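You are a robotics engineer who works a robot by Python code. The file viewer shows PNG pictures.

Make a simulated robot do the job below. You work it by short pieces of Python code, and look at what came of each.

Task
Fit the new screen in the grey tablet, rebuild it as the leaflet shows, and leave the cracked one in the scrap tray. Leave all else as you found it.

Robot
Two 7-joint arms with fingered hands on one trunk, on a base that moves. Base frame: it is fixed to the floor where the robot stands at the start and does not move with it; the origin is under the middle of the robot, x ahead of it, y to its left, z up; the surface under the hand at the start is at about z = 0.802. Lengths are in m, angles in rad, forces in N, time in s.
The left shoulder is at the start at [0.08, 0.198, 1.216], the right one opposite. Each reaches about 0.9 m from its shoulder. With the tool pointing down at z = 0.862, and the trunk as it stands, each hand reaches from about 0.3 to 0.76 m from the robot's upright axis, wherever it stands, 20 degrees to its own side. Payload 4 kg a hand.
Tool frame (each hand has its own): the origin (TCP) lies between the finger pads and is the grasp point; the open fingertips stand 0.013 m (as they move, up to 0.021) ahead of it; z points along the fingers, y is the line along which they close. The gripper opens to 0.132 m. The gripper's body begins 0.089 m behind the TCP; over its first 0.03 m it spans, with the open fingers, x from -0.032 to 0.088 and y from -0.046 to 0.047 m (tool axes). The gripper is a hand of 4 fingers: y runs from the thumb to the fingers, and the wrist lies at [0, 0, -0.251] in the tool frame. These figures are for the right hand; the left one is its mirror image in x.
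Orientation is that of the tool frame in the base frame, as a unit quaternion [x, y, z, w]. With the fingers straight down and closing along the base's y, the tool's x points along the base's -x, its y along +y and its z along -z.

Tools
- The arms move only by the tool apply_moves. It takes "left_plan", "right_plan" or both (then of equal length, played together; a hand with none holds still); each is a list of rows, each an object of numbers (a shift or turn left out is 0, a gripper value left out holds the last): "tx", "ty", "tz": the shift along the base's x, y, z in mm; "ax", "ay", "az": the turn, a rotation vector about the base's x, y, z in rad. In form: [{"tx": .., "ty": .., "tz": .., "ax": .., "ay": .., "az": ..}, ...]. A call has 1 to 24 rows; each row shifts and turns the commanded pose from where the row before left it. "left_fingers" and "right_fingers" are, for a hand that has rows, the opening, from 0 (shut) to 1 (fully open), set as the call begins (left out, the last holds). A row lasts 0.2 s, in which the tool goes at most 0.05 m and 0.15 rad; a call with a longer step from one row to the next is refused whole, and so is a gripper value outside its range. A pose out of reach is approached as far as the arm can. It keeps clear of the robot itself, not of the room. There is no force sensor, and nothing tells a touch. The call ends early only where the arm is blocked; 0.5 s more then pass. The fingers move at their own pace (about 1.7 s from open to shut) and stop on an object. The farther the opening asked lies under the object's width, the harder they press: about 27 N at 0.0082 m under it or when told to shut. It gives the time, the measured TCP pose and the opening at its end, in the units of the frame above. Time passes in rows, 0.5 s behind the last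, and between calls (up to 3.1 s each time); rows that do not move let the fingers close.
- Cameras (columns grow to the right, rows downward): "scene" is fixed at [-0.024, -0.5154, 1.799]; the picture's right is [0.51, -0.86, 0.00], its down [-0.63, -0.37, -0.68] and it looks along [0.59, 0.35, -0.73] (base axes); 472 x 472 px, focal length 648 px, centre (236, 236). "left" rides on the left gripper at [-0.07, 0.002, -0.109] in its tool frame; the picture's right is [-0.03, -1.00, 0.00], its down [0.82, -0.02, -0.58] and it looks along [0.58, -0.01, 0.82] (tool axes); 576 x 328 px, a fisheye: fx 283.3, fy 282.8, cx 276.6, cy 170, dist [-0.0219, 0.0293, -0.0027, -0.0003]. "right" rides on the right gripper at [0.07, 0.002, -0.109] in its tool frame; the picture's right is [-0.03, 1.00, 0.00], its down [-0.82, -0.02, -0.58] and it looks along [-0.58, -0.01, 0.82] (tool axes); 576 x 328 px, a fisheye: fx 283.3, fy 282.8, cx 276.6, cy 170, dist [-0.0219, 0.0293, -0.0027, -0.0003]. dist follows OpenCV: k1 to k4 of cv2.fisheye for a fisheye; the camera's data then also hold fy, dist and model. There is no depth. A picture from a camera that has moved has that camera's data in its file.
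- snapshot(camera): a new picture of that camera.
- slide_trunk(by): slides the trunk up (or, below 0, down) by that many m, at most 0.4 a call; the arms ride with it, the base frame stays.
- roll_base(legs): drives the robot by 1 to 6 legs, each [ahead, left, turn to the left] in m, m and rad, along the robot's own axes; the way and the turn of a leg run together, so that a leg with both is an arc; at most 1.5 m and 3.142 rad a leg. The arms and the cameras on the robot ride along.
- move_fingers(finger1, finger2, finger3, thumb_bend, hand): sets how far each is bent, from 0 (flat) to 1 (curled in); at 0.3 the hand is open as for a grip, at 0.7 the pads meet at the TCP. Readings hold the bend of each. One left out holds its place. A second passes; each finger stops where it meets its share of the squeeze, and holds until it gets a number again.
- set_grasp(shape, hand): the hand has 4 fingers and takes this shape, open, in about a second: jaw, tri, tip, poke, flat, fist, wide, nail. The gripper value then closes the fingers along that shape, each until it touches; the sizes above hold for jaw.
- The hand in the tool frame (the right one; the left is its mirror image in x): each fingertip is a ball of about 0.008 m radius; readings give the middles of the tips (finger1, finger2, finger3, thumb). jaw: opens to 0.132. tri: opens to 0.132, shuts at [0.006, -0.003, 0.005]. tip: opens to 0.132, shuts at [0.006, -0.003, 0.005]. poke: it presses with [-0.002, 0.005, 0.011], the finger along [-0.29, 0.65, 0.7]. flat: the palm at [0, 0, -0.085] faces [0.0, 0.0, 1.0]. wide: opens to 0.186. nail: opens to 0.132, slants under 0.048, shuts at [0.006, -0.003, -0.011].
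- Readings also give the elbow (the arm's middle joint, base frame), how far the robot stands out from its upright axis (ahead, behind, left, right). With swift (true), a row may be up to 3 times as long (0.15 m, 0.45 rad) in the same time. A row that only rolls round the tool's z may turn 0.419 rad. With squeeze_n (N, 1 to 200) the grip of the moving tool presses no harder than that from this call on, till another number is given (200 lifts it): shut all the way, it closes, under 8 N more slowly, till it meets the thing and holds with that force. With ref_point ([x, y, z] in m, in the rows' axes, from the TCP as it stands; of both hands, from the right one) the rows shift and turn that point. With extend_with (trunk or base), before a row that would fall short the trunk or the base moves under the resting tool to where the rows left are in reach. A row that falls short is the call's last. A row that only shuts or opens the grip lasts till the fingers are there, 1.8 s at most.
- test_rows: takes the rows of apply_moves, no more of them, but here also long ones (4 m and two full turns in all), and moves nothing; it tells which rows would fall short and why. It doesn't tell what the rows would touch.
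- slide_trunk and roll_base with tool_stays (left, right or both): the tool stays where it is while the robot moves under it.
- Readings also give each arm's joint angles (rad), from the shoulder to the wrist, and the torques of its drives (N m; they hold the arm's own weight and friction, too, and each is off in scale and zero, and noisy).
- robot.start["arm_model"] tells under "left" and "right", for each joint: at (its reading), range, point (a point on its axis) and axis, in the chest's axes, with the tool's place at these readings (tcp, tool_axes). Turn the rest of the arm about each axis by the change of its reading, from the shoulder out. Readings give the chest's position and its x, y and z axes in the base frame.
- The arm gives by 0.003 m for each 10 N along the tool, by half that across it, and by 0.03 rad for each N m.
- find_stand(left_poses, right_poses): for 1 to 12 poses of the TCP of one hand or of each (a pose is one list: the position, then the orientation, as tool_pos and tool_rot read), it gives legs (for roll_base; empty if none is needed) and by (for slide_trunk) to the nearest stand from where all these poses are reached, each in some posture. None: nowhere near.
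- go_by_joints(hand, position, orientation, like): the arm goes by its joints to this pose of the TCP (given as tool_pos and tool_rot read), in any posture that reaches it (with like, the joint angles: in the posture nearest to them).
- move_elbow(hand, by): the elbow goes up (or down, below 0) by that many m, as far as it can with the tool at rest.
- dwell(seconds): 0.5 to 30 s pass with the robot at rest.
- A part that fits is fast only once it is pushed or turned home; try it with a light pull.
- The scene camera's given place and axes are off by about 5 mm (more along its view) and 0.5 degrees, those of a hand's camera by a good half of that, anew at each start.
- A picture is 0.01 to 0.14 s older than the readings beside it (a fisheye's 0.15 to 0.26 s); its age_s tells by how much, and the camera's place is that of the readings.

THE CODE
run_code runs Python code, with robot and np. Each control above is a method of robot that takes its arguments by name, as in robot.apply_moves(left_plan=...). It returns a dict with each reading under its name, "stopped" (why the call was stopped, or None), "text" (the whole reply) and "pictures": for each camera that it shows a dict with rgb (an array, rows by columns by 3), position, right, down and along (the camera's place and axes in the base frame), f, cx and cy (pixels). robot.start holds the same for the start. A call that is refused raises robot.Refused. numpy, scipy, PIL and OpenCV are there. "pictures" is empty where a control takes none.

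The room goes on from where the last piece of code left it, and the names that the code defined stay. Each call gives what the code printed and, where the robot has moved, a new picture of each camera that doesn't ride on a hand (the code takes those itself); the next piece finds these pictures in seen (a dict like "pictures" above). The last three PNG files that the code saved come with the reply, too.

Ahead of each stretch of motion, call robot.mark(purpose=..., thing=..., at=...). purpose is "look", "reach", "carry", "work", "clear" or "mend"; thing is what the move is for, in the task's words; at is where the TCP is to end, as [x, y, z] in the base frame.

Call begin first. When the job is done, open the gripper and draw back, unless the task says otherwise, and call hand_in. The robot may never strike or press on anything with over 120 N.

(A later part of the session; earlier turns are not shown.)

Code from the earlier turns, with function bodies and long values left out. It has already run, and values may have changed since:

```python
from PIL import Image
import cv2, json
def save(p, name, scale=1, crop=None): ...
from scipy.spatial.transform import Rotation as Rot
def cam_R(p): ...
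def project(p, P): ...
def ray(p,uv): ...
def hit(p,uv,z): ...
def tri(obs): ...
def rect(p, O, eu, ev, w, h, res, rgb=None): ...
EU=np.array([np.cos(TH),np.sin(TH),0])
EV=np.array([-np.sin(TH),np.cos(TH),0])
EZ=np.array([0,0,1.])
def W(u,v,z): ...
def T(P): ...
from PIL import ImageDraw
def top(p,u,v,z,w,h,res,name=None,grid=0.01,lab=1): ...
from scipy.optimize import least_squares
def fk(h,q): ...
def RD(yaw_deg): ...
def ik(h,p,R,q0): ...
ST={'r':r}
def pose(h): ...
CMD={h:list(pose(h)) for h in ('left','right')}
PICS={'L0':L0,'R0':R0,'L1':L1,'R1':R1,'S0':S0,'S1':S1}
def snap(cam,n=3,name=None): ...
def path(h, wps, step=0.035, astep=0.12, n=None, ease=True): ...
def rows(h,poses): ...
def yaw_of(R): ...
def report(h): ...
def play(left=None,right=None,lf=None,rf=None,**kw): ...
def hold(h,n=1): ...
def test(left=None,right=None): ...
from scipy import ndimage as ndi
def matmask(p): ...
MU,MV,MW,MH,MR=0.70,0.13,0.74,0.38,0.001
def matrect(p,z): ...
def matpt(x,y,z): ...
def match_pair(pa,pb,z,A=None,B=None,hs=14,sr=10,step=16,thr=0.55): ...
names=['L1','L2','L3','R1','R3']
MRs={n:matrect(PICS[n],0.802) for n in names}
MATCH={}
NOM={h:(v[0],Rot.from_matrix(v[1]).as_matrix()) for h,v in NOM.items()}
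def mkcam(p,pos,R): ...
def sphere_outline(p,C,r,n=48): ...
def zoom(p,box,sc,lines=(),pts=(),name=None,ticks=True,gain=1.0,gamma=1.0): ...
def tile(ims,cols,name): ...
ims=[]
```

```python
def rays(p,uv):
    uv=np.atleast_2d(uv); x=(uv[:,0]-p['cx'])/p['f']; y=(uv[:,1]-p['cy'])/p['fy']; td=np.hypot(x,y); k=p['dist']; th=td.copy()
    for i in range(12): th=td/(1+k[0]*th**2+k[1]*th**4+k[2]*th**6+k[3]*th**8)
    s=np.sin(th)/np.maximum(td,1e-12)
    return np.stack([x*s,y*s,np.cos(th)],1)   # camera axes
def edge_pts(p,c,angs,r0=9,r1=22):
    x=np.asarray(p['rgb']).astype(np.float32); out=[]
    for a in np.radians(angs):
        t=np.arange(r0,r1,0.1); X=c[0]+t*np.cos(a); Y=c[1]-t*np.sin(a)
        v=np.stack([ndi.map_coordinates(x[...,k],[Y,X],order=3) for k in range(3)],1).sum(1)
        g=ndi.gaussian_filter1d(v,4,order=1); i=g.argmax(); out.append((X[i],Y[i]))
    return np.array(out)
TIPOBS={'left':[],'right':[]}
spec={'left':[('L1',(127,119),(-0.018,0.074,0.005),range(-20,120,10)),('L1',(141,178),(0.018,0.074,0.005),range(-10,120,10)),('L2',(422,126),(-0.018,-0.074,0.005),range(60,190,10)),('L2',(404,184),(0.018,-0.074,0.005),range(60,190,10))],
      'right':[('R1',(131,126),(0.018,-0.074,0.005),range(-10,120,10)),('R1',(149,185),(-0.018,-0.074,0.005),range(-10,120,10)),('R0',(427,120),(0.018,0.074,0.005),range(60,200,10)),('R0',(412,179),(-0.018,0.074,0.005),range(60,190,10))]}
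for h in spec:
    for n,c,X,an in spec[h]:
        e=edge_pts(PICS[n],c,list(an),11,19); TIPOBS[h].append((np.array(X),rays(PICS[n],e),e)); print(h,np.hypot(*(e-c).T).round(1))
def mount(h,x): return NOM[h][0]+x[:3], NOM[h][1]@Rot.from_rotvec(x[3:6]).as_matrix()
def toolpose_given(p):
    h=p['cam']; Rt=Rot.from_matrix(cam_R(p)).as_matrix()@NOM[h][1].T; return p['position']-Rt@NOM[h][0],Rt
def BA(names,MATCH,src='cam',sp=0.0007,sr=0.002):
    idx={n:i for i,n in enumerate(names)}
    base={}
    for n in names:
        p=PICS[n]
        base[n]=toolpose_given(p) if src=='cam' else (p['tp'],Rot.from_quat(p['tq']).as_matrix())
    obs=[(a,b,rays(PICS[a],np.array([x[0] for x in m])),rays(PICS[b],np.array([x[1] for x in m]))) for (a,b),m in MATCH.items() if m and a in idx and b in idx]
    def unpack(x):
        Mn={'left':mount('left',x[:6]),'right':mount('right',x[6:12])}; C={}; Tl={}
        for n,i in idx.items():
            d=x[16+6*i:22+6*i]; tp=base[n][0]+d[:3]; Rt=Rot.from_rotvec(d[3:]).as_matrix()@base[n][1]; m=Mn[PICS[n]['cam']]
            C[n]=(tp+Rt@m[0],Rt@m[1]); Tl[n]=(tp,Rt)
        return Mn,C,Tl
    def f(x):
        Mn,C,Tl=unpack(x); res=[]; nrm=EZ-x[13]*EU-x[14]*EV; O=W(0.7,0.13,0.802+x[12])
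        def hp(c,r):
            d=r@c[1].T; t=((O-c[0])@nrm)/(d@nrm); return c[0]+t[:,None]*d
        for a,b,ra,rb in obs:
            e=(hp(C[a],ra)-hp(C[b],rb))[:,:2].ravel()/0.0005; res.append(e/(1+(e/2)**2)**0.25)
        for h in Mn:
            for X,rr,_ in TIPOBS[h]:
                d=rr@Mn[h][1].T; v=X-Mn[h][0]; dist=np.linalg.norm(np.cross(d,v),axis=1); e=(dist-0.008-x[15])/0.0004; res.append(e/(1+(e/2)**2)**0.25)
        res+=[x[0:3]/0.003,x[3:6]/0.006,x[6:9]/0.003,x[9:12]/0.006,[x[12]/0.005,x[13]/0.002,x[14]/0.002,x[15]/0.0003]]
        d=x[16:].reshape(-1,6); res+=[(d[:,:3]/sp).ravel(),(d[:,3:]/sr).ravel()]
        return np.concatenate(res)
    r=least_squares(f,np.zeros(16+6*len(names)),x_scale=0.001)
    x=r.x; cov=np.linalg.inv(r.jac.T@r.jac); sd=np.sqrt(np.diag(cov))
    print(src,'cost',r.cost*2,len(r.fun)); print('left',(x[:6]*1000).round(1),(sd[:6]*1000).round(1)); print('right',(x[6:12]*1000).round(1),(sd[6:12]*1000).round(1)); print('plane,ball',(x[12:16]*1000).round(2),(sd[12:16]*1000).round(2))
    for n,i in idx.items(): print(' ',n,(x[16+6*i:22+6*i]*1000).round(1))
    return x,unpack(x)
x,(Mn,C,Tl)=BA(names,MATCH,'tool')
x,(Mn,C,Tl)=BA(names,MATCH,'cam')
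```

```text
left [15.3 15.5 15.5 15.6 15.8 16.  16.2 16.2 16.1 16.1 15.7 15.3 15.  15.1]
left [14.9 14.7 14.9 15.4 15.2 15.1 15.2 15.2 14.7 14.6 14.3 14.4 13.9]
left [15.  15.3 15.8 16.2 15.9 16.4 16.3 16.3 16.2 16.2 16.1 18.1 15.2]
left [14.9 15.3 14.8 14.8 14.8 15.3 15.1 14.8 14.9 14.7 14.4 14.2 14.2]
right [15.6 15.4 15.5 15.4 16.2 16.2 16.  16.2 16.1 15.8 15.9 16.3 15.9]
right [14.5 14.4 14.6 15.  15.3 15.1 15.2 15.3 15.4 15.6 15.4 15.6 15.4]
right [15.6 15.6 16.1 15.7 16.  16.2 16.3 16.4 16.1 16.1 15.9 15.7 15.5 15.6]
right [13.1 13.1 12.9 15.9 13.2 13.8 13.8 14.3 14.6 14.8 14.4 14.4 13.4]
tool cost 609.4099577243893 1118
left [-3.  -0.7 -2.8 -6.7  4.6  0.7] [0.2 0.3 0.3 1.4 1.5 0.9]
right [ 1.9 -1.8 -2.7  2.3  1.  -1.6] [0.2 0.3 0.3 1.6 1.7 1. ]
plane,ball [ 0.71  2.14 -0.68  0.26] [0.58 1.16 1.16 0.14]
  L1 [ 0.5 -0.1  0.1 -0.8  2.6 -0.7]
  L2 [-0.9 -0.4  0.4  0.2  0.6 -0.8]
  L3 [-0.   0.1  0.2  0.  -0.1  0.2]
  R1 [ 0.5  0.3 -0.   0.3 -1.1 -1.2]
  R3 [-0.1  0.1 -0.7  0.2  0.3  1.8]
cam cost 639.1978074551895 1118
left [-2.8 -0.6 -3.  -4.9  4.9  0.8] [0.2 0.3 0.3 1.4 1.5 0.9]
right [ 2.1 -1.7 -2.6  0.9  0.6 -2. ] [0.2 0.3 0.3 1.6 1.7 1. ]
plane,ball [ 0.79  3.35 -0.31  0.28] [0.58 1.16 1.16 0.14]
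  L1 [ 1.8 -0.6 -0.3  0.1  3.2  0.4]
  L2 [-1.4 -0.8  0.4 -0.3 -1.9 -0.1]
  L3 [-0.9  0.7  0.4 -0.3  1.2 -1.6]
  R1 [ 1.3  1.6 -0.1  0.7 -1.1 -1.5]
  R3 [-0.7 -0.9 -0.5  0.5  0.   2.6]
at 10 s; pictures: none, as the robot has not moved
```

```python
XB,(MNT,C,Tl)=BA(names,MATCH,'tool',sp=0.0005,sr=0.0015)
CAL={n:mkcam(PICS[n],*C[n]) for n in names}
def cal(p):
    Rt=Rot.from_quat(p['tq']).as_matrix(); m=MNT[p['cam']]; return mkcam(p,p['tp']+Rt@m[0],Rt@m[1])
def blob(p,c,r=7,dark=True):
    x=np.asarray(p['rgb']).astype(float).sum(2); x0,y0=int(round(c[0])),int(round(c[1])); w=x[y0-r:y0+r+1,x0-r:x0+r+1]
    if not dark: w=-w
    t=(np.median(w)+w.min())/2; k=np.clip(t-w,0,None); yy,xx=np.mgrid[-r:r+1,-r:r+1]; return np.array([x0+(k*xx).sum()/k.sum(),y0+(k*yy).sum()/k.sum()])
ob=[(CAL[n],blob(CAL[n],c)) for n,c in (('L2',(356,206)),('L3',(320,214)),('R1',(488,55)),('R3',(242,228)))]
X,e=tri(ob); print('lens',T(X)*1000,e)
zc=X[2]
tile([top(CAL[n],0.607,0.13,zc,0.26,0.15,0.00035,None,0.01) for n in ('L1','L2','L3','R3')],2,'a.png')
zoom(CAL['R3'],(215,180,350,245),9,name='b.png',gamma=0.7)
zoom(CAL['L2'],(170,65,290,165),9,name='c.png',gamma=0.7)
```

```text
tool cost 615.6451961331943 1118
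left [-3.  -0.6 -2.8 -6.9  4.9  1.1] [0.2 0.2 0.3 1.2 1.2 0.9]
right [ 1.9 -1.8 -2.6  2.   1.2 -1.5] [0.2 0.3 0.3 1.3 1.4 1. ]
plane,ball [ 0.67  2.39 -0.62  0.25] [0.47 1.02 1.04 0.14]
  L1 [ 0.4 -0.   0.1 -0.9  1.7 -0.6]
  L2 [-0.8 -0.3  0.3  0.3  0.4 -0.8]
  L3 [0.  0.2 0.1 0.1 0.1 0.2]
  R1 [ 0.5  0.2  0.   0.2 -0.9 -1.4]
  R3 [-0.1 -0.  -0.6 -0.1  0.3  1.7]
lens [646.46928941  40.02288151 837.67566884] [array([-0.2,  0. ]), array([-0.2,  0. ]), array([-0.1,  0.1]), array([-0.2,  0.1])]
at 10 s; pictures: a.png, b.png, c.png
```

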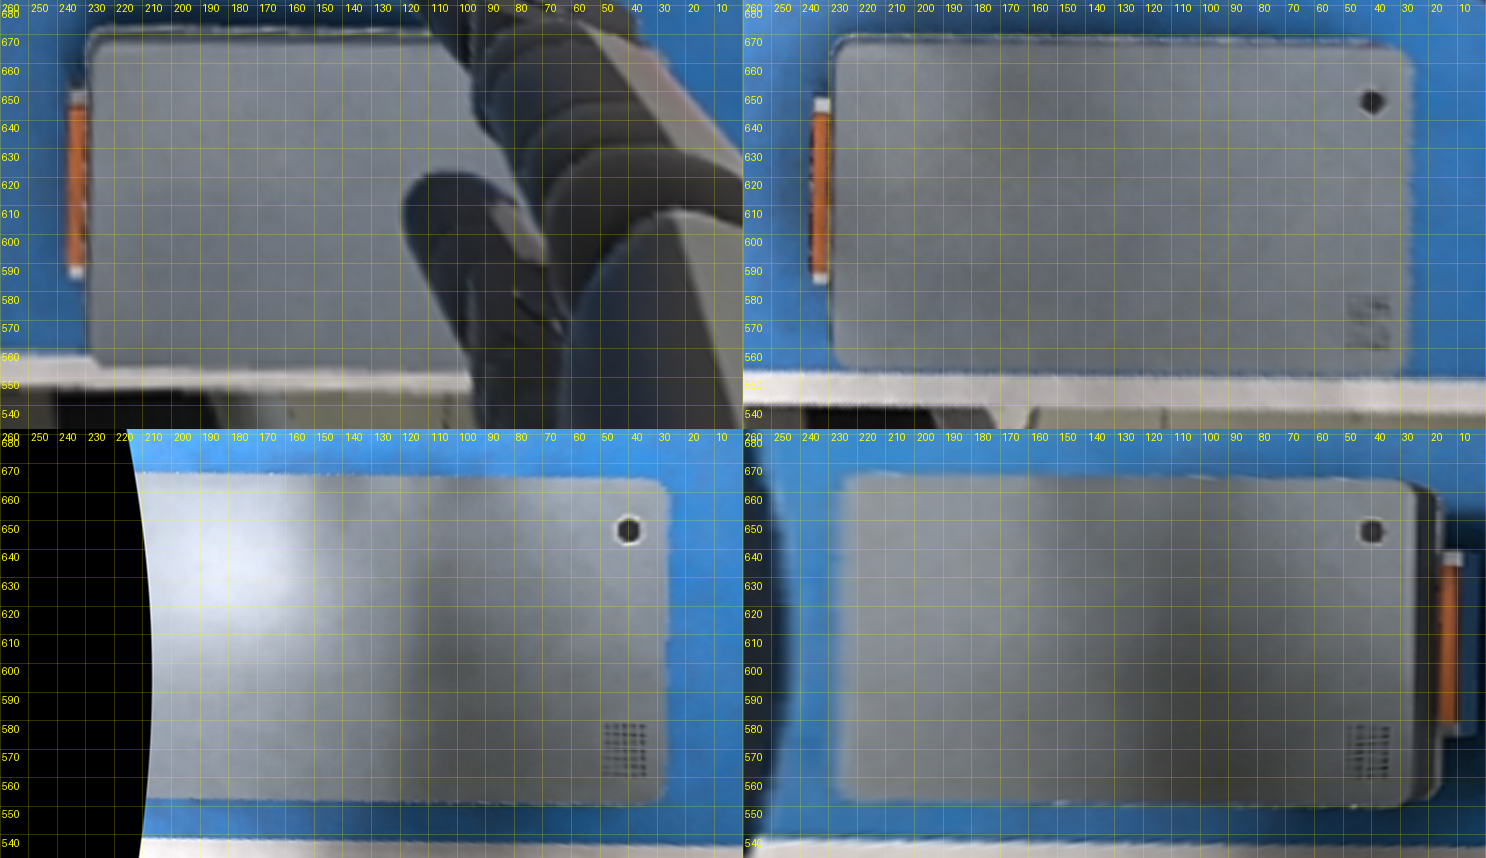

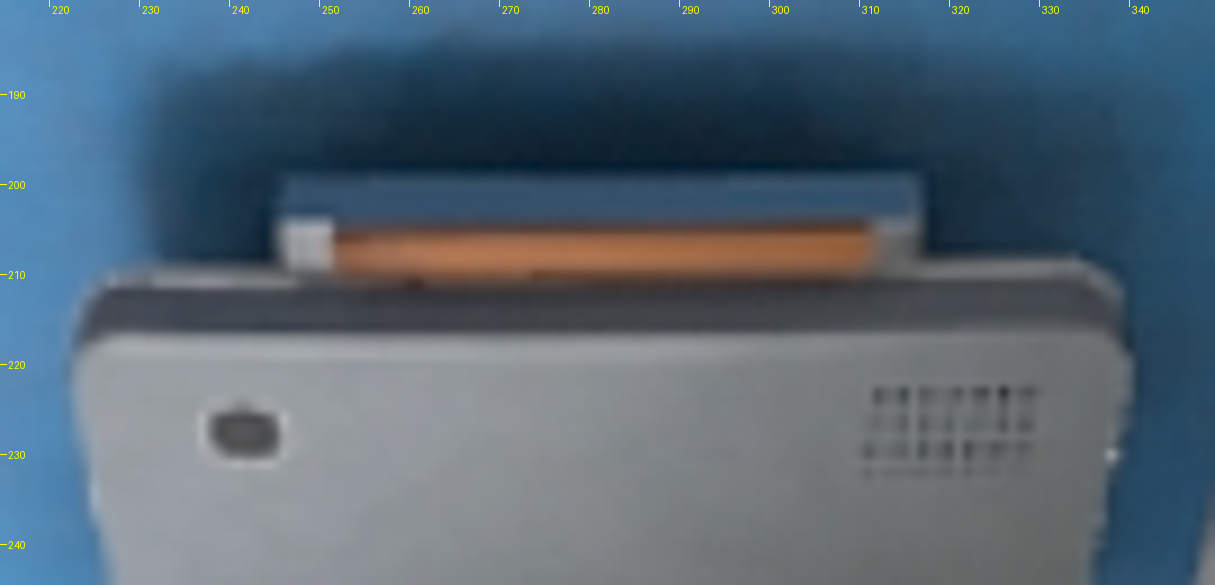

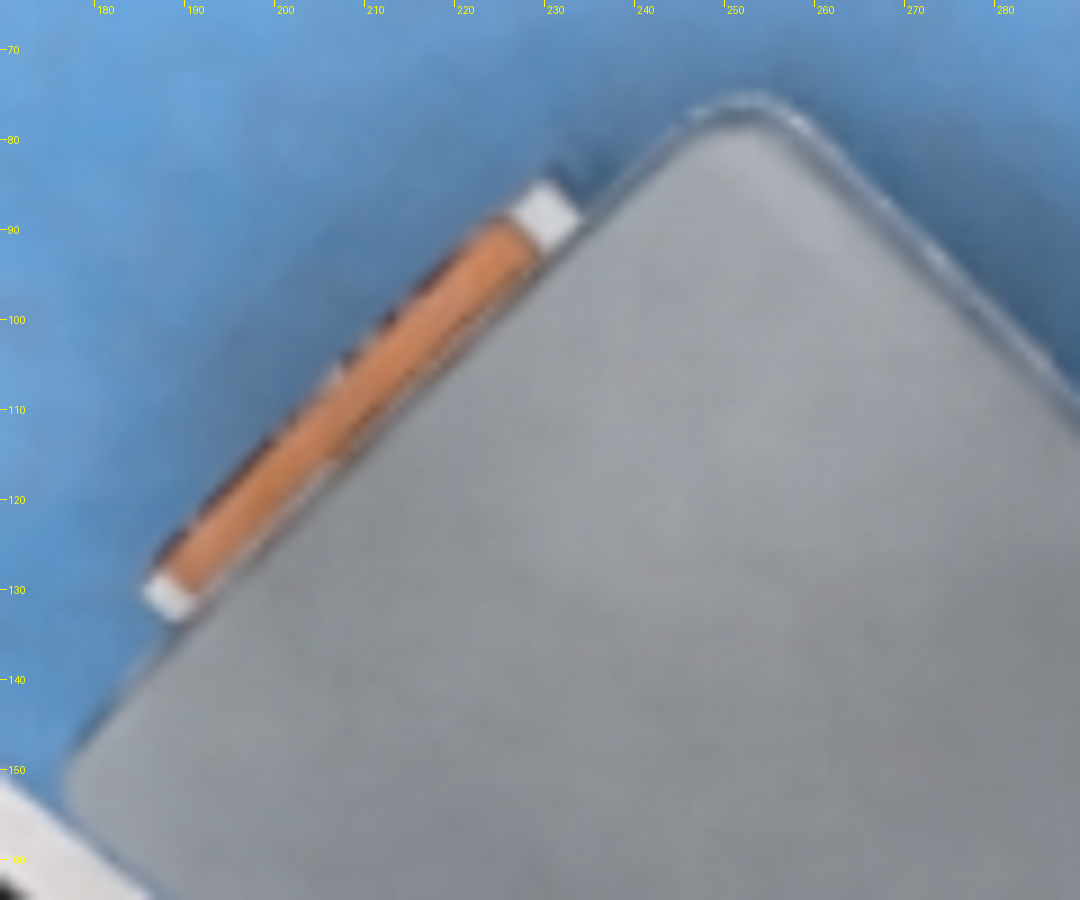

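```python
TH=np.radians(-20.68); EU=np.array([np.cos(TH),np.sin(TH),0]); EV=np.array([-np.sin(TH),np.cos(TH),0])
tile([top(CAL[n],0.607,0.135,zc,0.23,0.14,0.0003,None,0.01) for n in ('L2','L3')],1,'a.png')
tile([top(CAL[n],0.60,0.38,0.808,0.16,0.14,0.0003,None,0.01) for n in ('L1','L2')],2,'b.png')
tile([top(CAL[n],0.79,0.15,0.808,0.20,0.16,0.0003,None,0.01) for n in ('L1','L2','L3','R1')],2,'c.png')
```

```text
at 10 s; pictures: a.png, b.png, c.png
```

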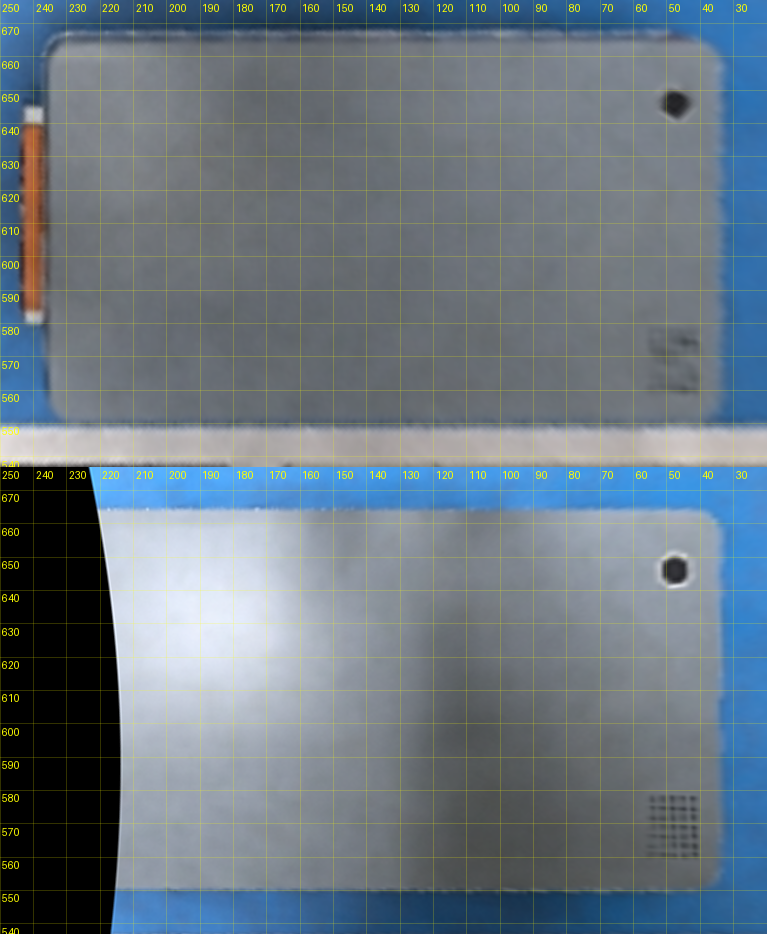

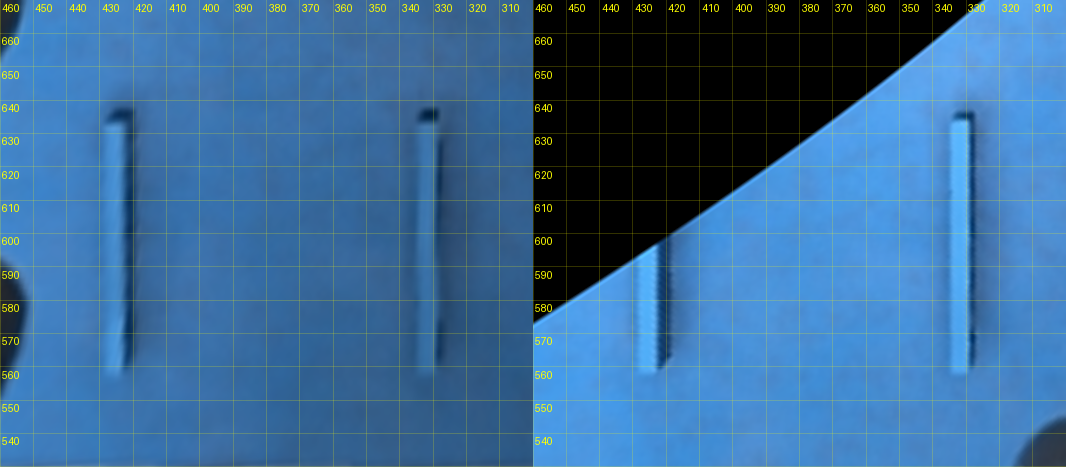

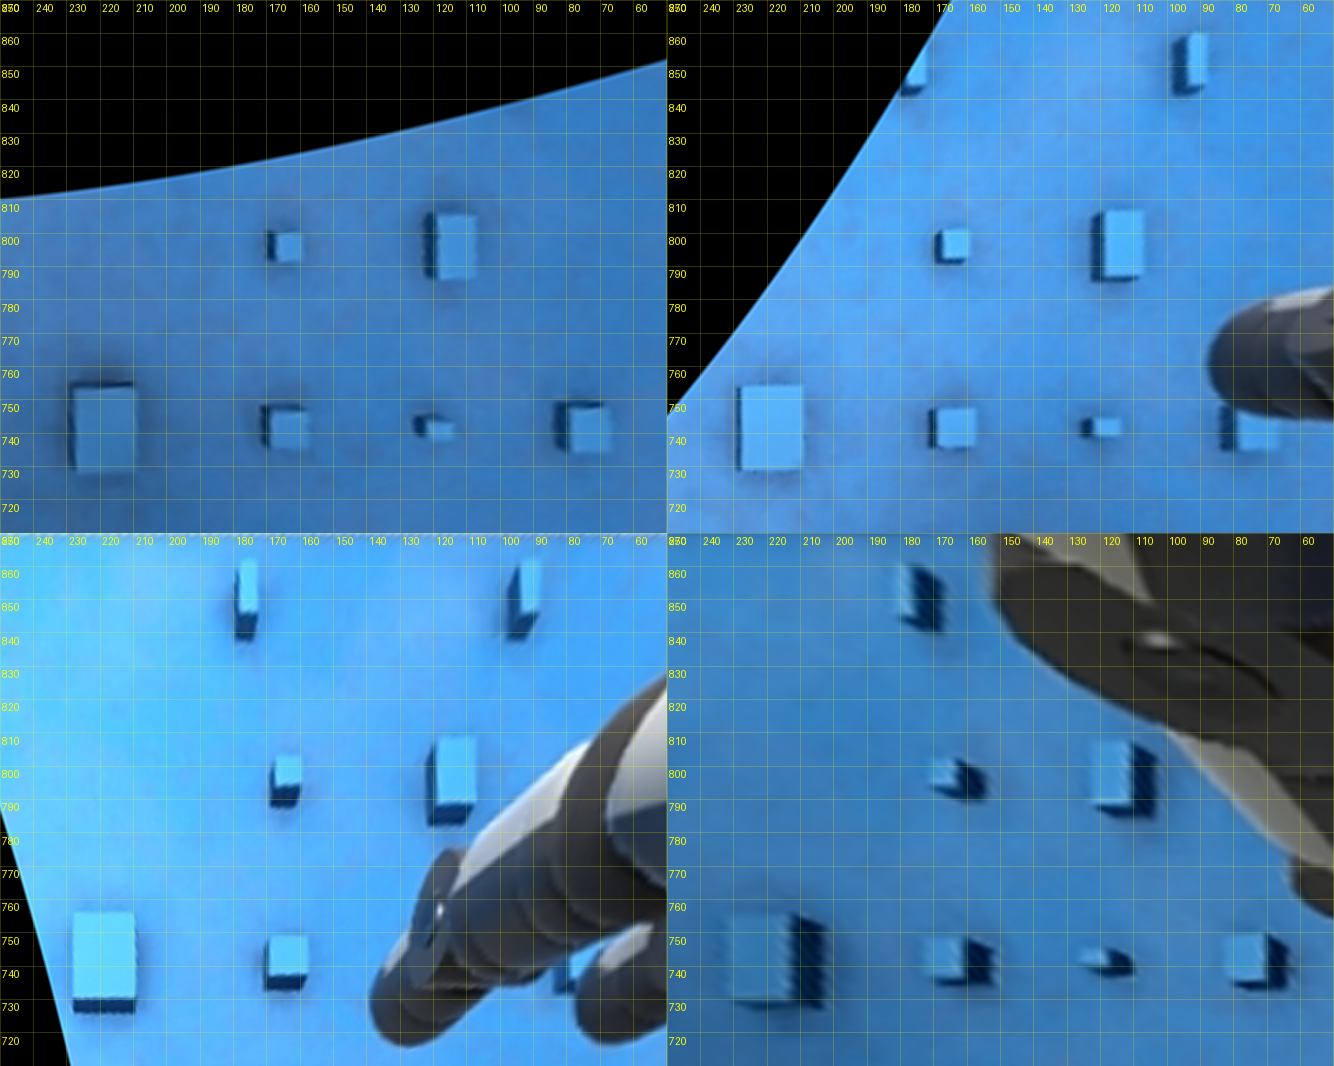

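```python
def off(h): return pose(h)[0]-CMD[h][0]
def P_(h,u,v,z,o=None): return W(u,v,z)-(off(h) if o is None else o)
robot.mark(purpose='reach',thing='back cover',at=list(W(0.6071,0.1345,0.8405)))
pl=path('left',[(P_('left',0.6071,0.1345,0.8415),RD(90))],step=0.02)
r=play(left=pl)
L4=snap('left',name='L4'); R4=snap('right',name='R4')
save(L4,'a.png',2); zoom(R4,(190,170,400,328),5,name='b.png',gamma=0.7)
c=cal(L4); top(c,0.607,0.13,zc,0.16,0.18,0.0002,'c.png',0.01)
```

```text
left t 11.6 uvz [607.8 132.3 841.4] cmd [608.5 132.7 838.5] yaw 90.1 rot err [ 0.003 -0.007  0.001] w 0.1319 q [-0.51 -0.32  1.07  1.14  2.22  2.41 -0.42] stop None
at 12 s; pictures: scene, a.png, b.png, c.png
```

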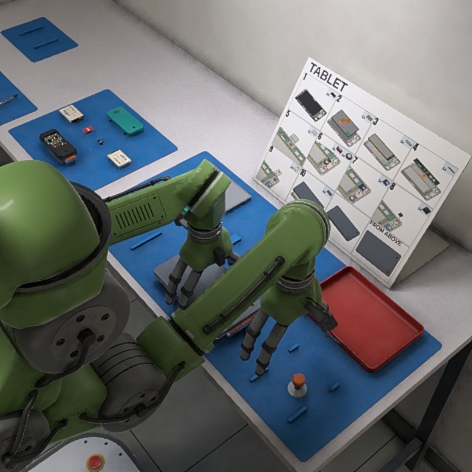

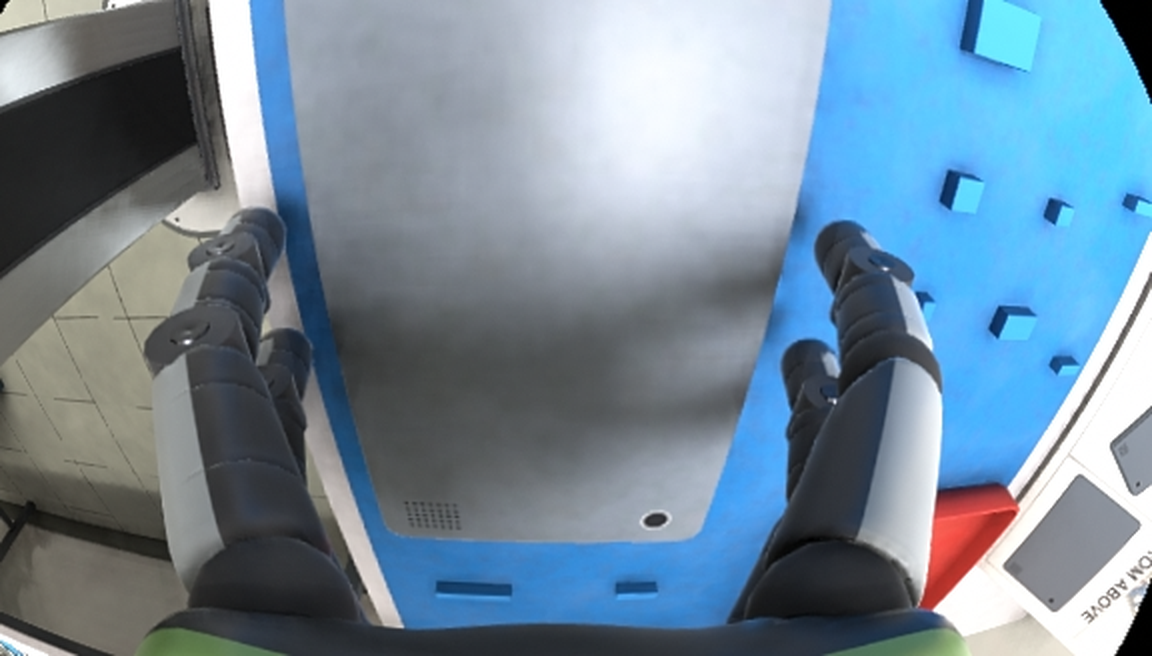

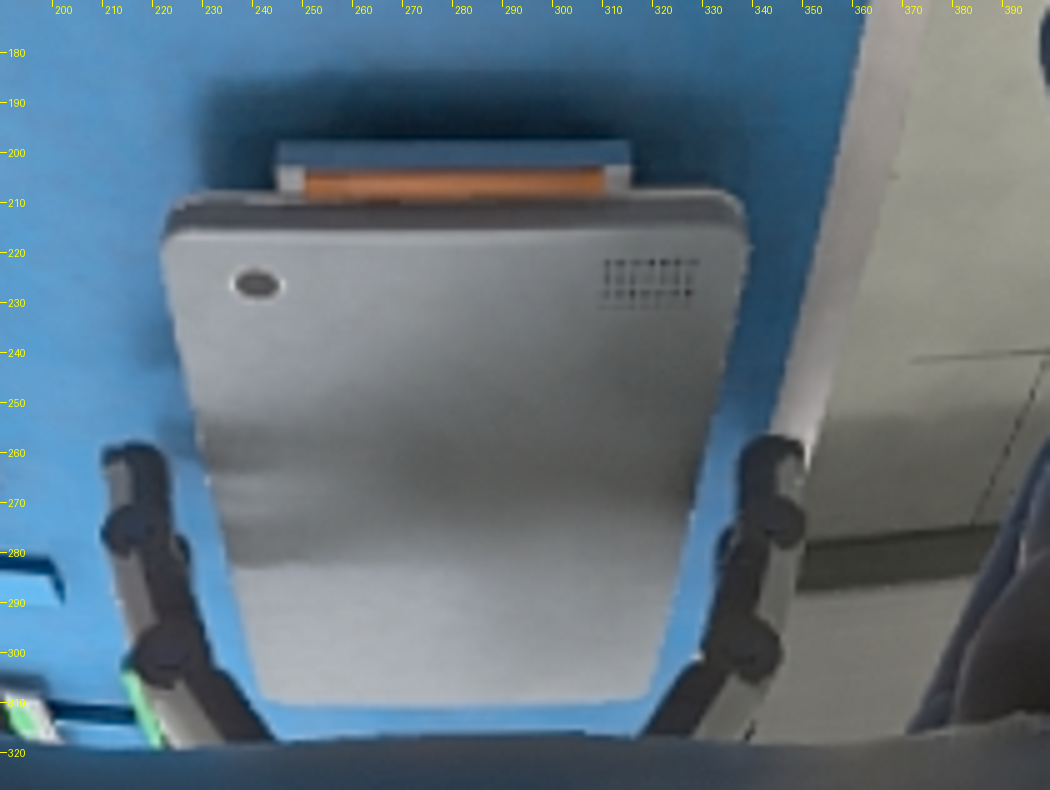

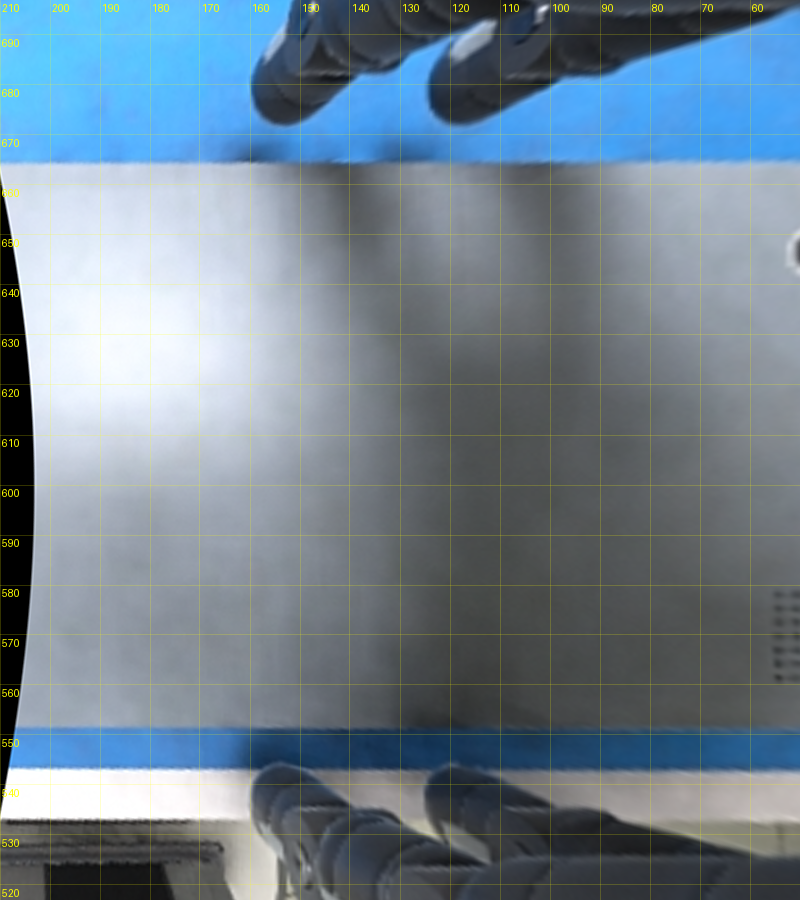

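```python
def rel(h,du=0,dv=0,dz=0,n=1,dyaw=0):
    p,q=CMD[h]; return path(h,[(p+W(du,dv,dz),Rot.from_euler('z',np.radians(dyaw))*q)],n=n,ease=False)
def tips(h):
    p,q=pose(h); t=np.array(ST['r'][h+'_fingertips']); print('tips tool',(t*1000).round(1).tolist()); print('tips uvz',[(T(p+q.apply(x))*1000).round(1).tolist() for x in t])
def tq(h): print('torques',ST['r'][h+'_joint torques'])
tq('left')
r=play(left=rel('left',dv=0.001,dz=0.0005)+[], lf=0.0, squeeze_n=25)
tips('left'); tq('left'); print(r['left_bend'])
L5=snap('left',name='L5'); R5=snap('right',name='R5')
save(L5,'a.png',2); zoom(R5,(190,170,400,328),5,name='b.png',gamma=0.7)
```

```text
torques [0.72, 8.87, 12.02, 6.1, -0.04, -0.09, -0.03]
left t 12.3 uvz [607.6 133.8 840.6] cmd [608.5 133.7 839. ] yaw 90.1 rot err [ 0.003 -0.007  0.001] w 0.1188 q [-0.51 -0.32  1.07  1.14  2.22  2.4  -0.43] stop None
tips tool [[-18.5, 65.6, 6.3], [17.5, 65.3, 5.6], [17.8, -65.2, 6.3], [-18.5, -66.2, 4.8]]
tips uvz [[542.0, 152.2, 833.9], [542.4, 116.2, 834.5], [672.9, 116.1, 834.7], [673.8, 152.4, 836.3]]
torques [0.12, 9.24, 12.71, 5.99, -0.19, -0.13, -0.06]
[0.35, 0.35, 0.35, 0.33]
at 12 s; pictures: scene, a.png, b.png
```

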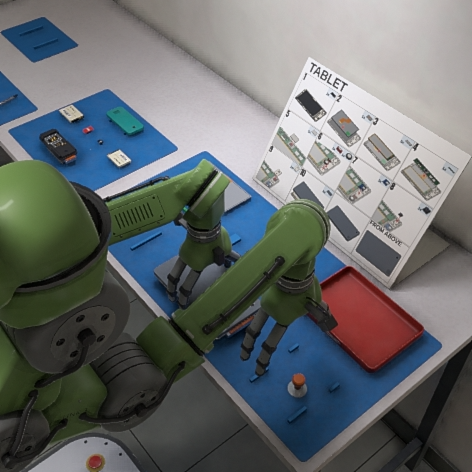

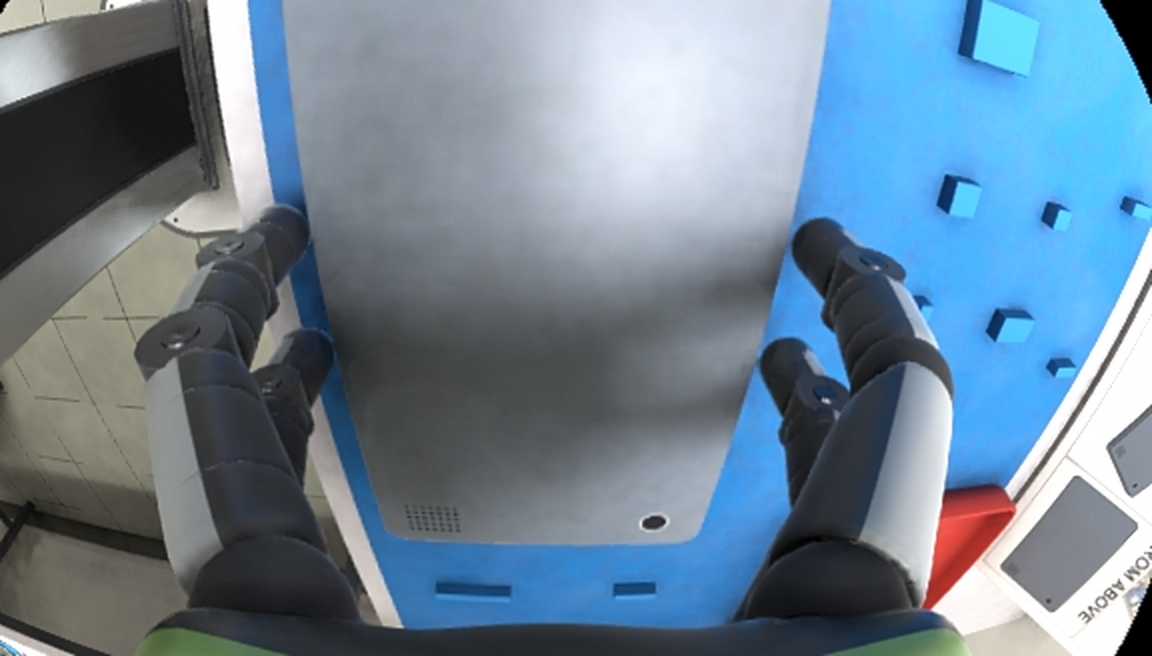

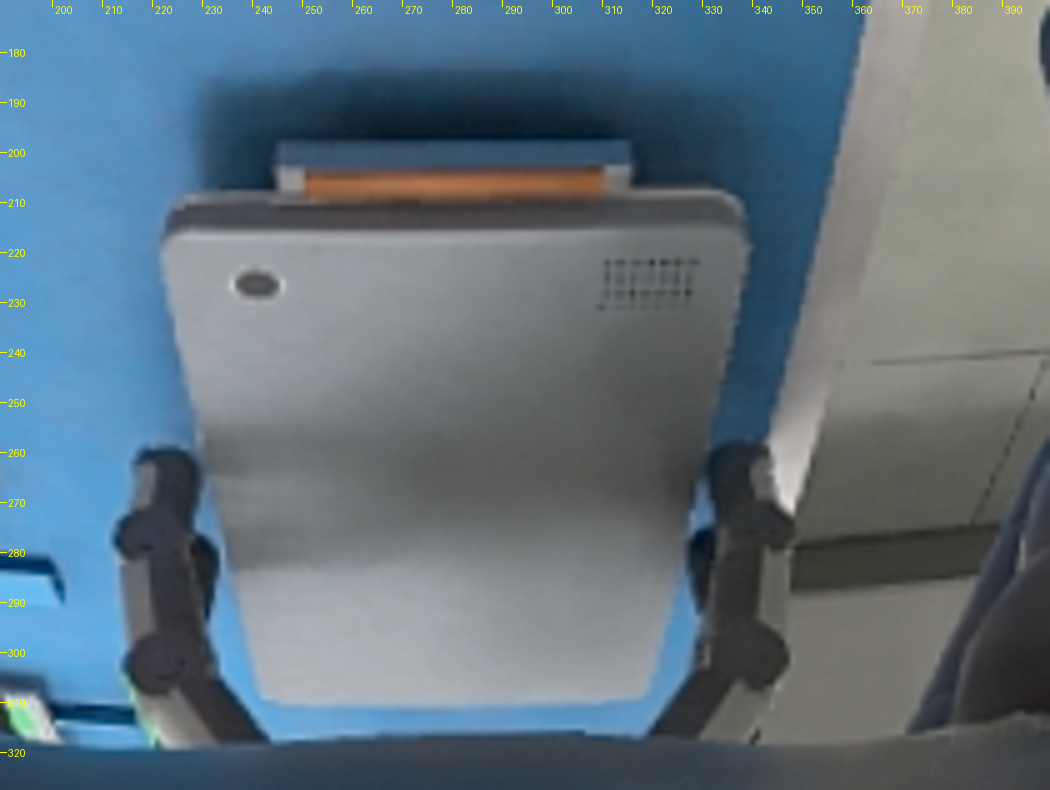

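```python
robot.mark(purpose='work',thing='back cover',at=list(W(0.6075,0.1338,0.851)))
r=play(left=hold('left',2), lf=0.0)
tips('left'); tq('left'); print(r['left_bend'])
L6=snap('left',name='L6')
r=play(left=rel('left',dz=0.009,n=4))
tips('left'); tq('left'); print(r['left_bend'])
L7=snap('left',name='L7'); R7=snap('right',name='R7')
tile([zoom(L6,(0,0,576,328),2,ticks=False),zoom(L7,(0,0,576,328),2,ticks=False)],1,'a.png'); zoom(R7,(190,170,400,328),5,name='b.png',gamma=0.7)
```

```text
left t 13.2 uvz [607.3 133.7 840.7] cmd [608.5 133.7 839. ] yaw 90.1 rot err [ 0.003 -0.007  0.001] w 0.1111 q [-0.51 -0.32  1.07  1.14  2.22  2.41 -0.43] stop None
tips tool [[-18.0, 63.0, 6.1], [17.9, 63.2, 5.7], [18.3, -63.2, 6.2], [-17.8, -62.7, 5.0]]
tips uvz [[544.3, 151.6, 834.2], [544.2, 115.7, 834.5], [670.6, 115.5, 834.9], [670.0, 151.6, 836.2]]
torques [0.44, 9.01, 13.21, 6.32, -0.29, -0.34, -0.04]
[0.37, 0.37, 0.37, 0.37]
left t 14.5 uvz [609.1 135.4 849.5] cmd [608.5 133.7 848. ] yaw 90.1 rot err [ 0.003 -0.007  0.001] w 0.1107 q [-0.51 -0.33  1.1   1.13  2.2   2.44 -0.45] stop None
tips tool [[-18.0, 63.0, 6.1], [17.9, 63.2, 5.7], [18.3, -63.2, 6.2], [-17.8, -62.7, 5.0]]
tips uvz [[546.1, 153.4, 843.0], [546.0, 117.5, 843.3], [672.4, 117.2, 843.7], [671.8, 153.3, 845.0]]
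torques [-0.1, 8.88, 12.91, 6.33, -0.14, 0.0, -0.01]
[0.37, 0.37, 0.37, 0.37]
at 15 s; pictures: scene, a.png, b.png
```

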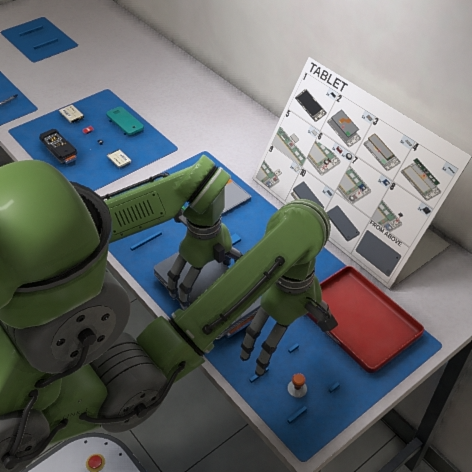

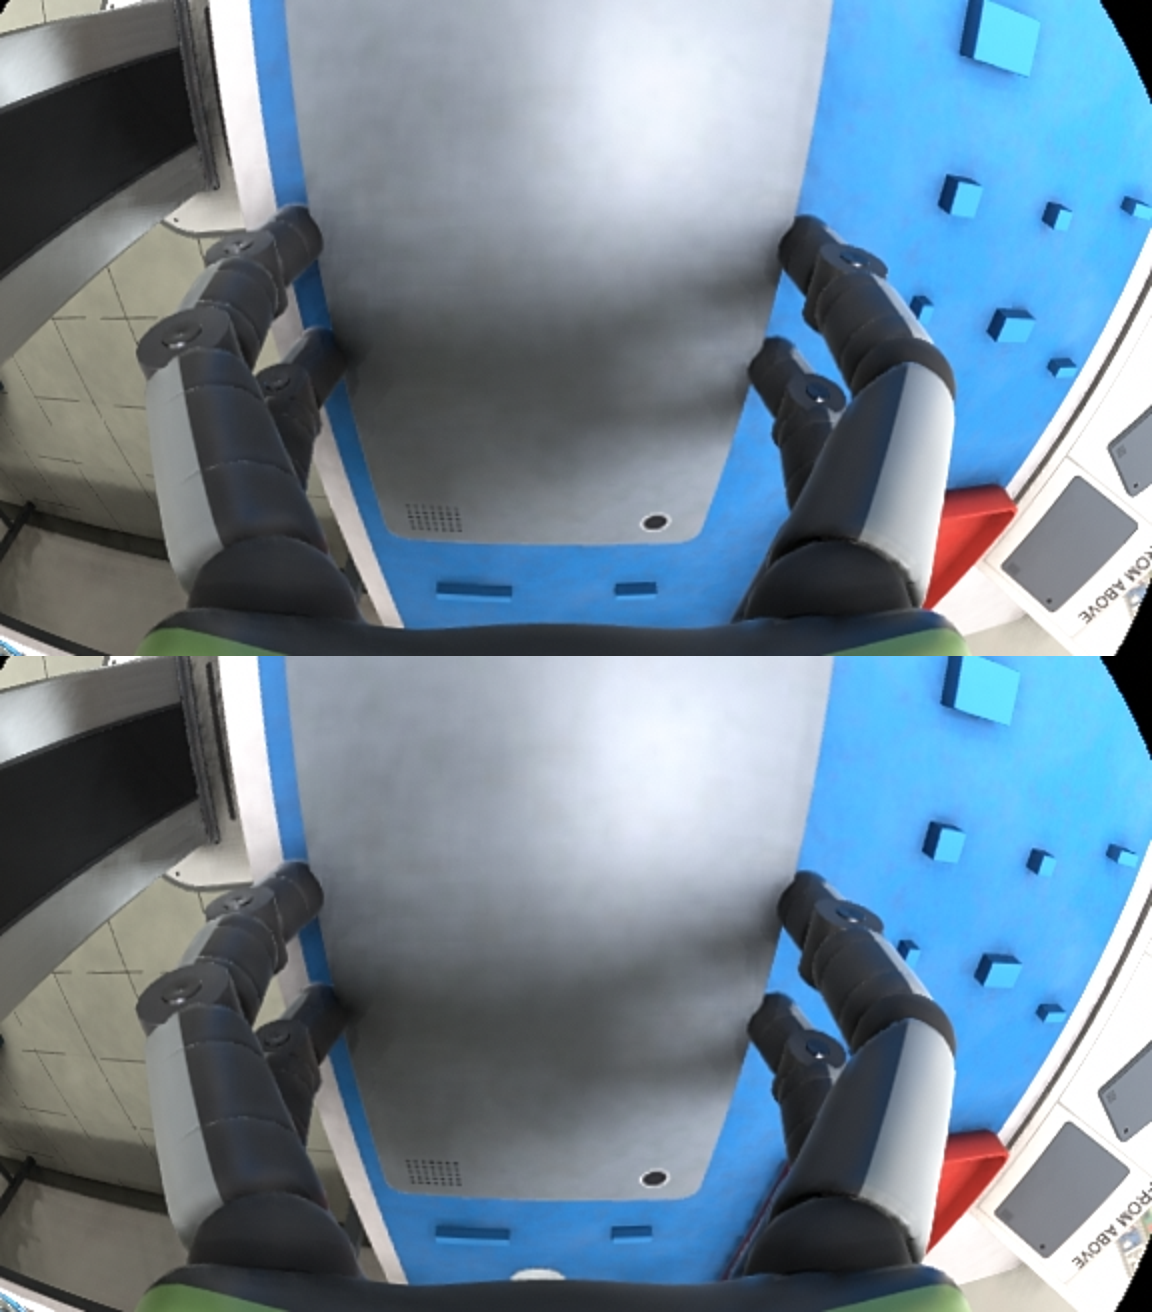

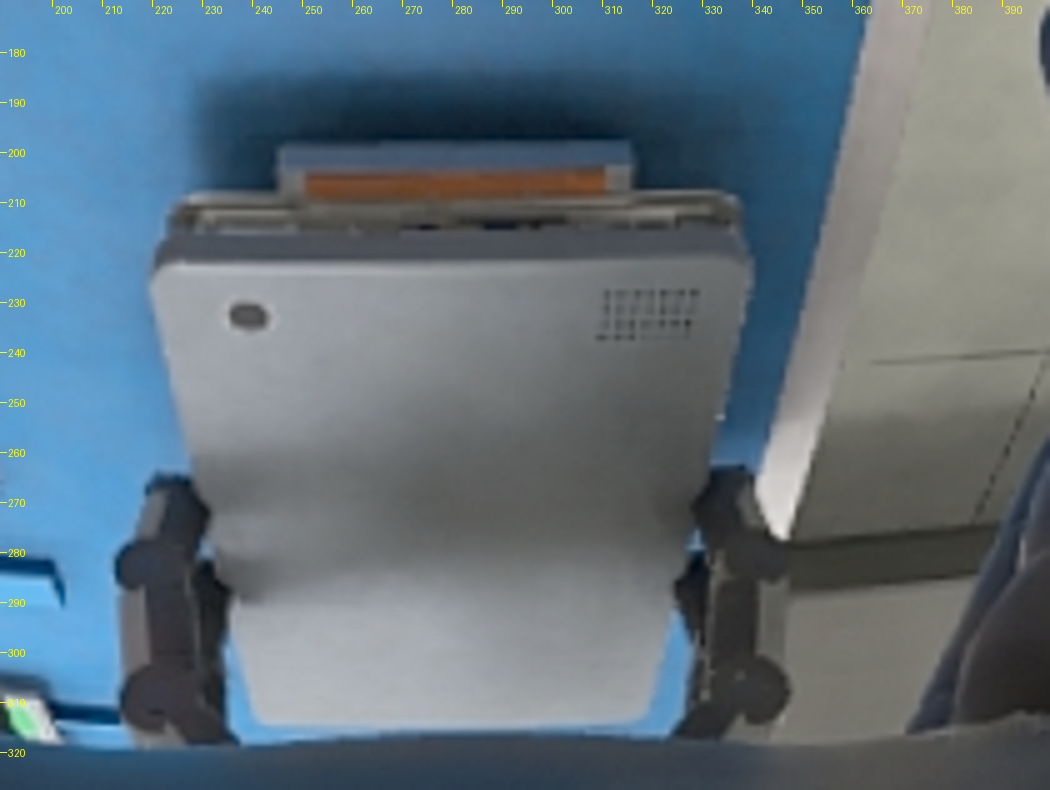

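```python
o=off('left')
robot.mark(purpose='carry',thing='back cover',at=list(W(0.596,0.3785,0.8175)))
pl=path('left',[(P_('left',0.608,0.137,0.875,o),None),(P_('left',0.598,0.36,0.872,o),None),(P_('left',0.596,0.3785,0.855,o),None),(P_('left',0.596,0.3785,0.826,o),None)],step=0.03)
r=play(left=pl); tq('left')
L8=snap('left',name='L8'); R8=snap('right',name='R8')
save(L8,'a.png',2); zoom(R8,(200,180,360,328),7,name='b.png',gamma=0.8)
```

```text
left t 17.4 uvz [595.6 377.4 826.9] cmd [595.4 376.8 824.5] yaw 90.2 rot err [0.001 0.002 0.003] w 0.1107 q [ 0.16 -0.58  1.2   1.21  2.29  2.32 -1.03] stop None
torques [-0.26, 5.67, 12.37, 6.42, -0.09, -0.18, -0.01]
at 17 s; pictures: scene, a.png, b.png
```

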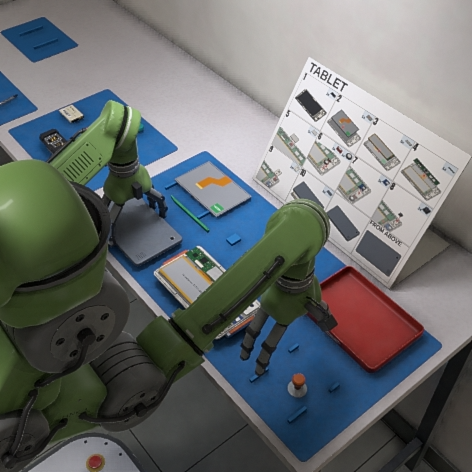

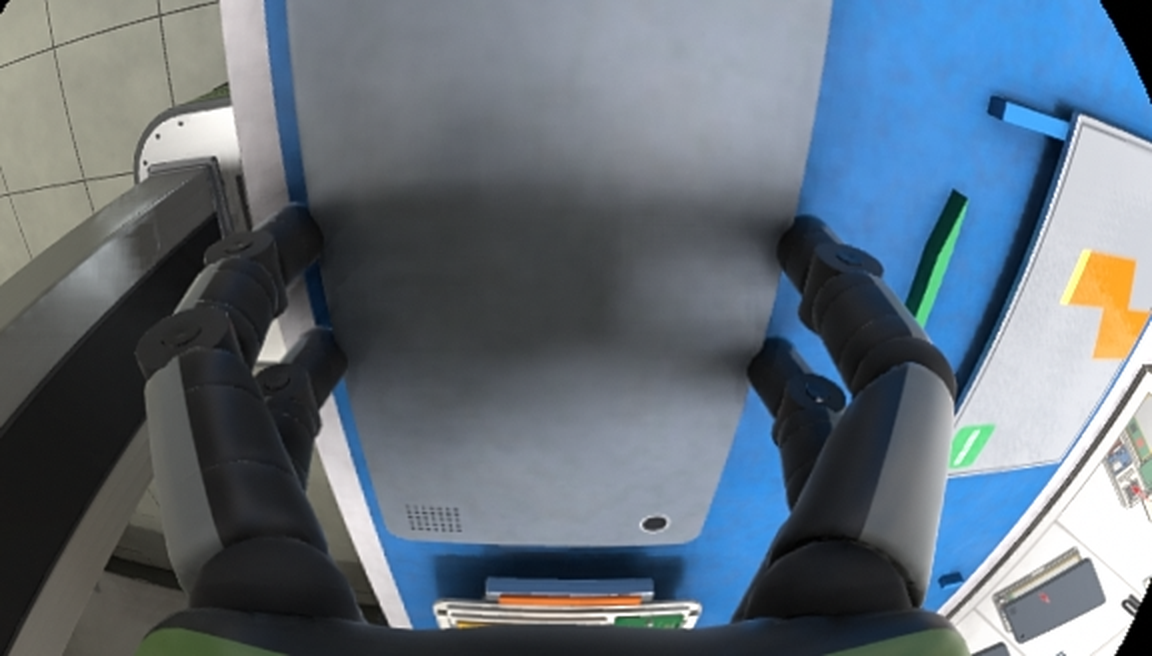

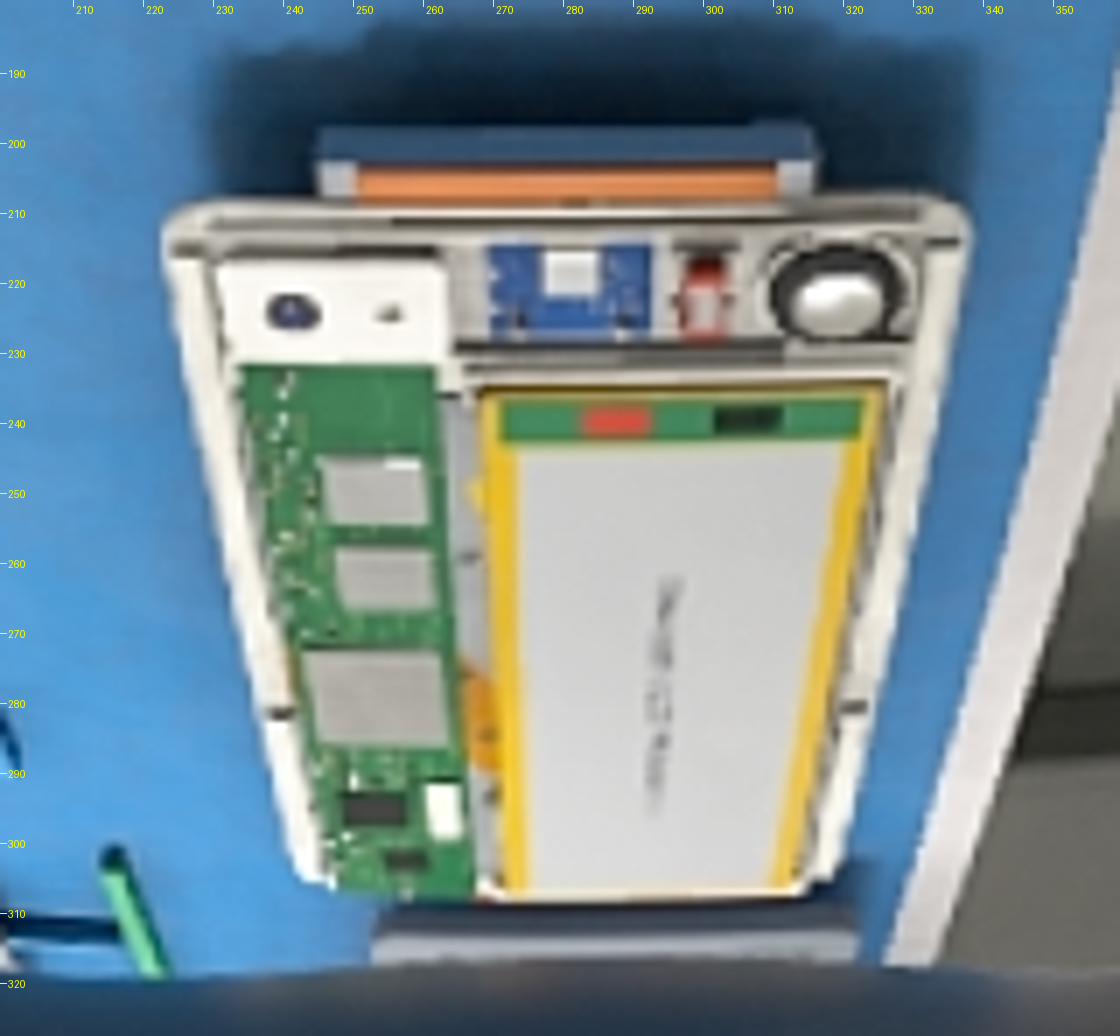

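```python
r=play(left=rel('left',dz=-0.009,n=3)); tq('left'); tips('left')
L9=snap('left',name='L9')
for p in (L6,L7,L8,L9): print(blob(p,(327,261),8).round(2))
save(L9,'a.png',2)
```

```text
left t 18.5 uvz [594.6 378.4 817.4] cmd [595.4 376.8 815.5] yaw 90.0 rot err [ 0.004 -0.001 -0.   ] w 0.1107 q [ 0.16 -0.57  1.17  1.22  2.31  2.28 -1.01] stop None
torques [0.44, 7.07, 12.1, 6.21, 0.01, -0.15, 0.0]
tips tool [[-18.0, 63.0, 6.1], [17.9, 63.2, 5.7], [18.3, -63.2, 6.2], [-17.8, -62.7, 5.0]]
tips uvz [[531.6, 396.4, 811.3], [531.4, 360.5, 811.6], [657.8, 360.1, 811.2], [657.3, 396.2, 812.5]]
[327.29 260.64]
[326.98 260.68]
[327.07 261.27]
[327.06 261.27]
at 18 s; pictures: scene, a.png
```

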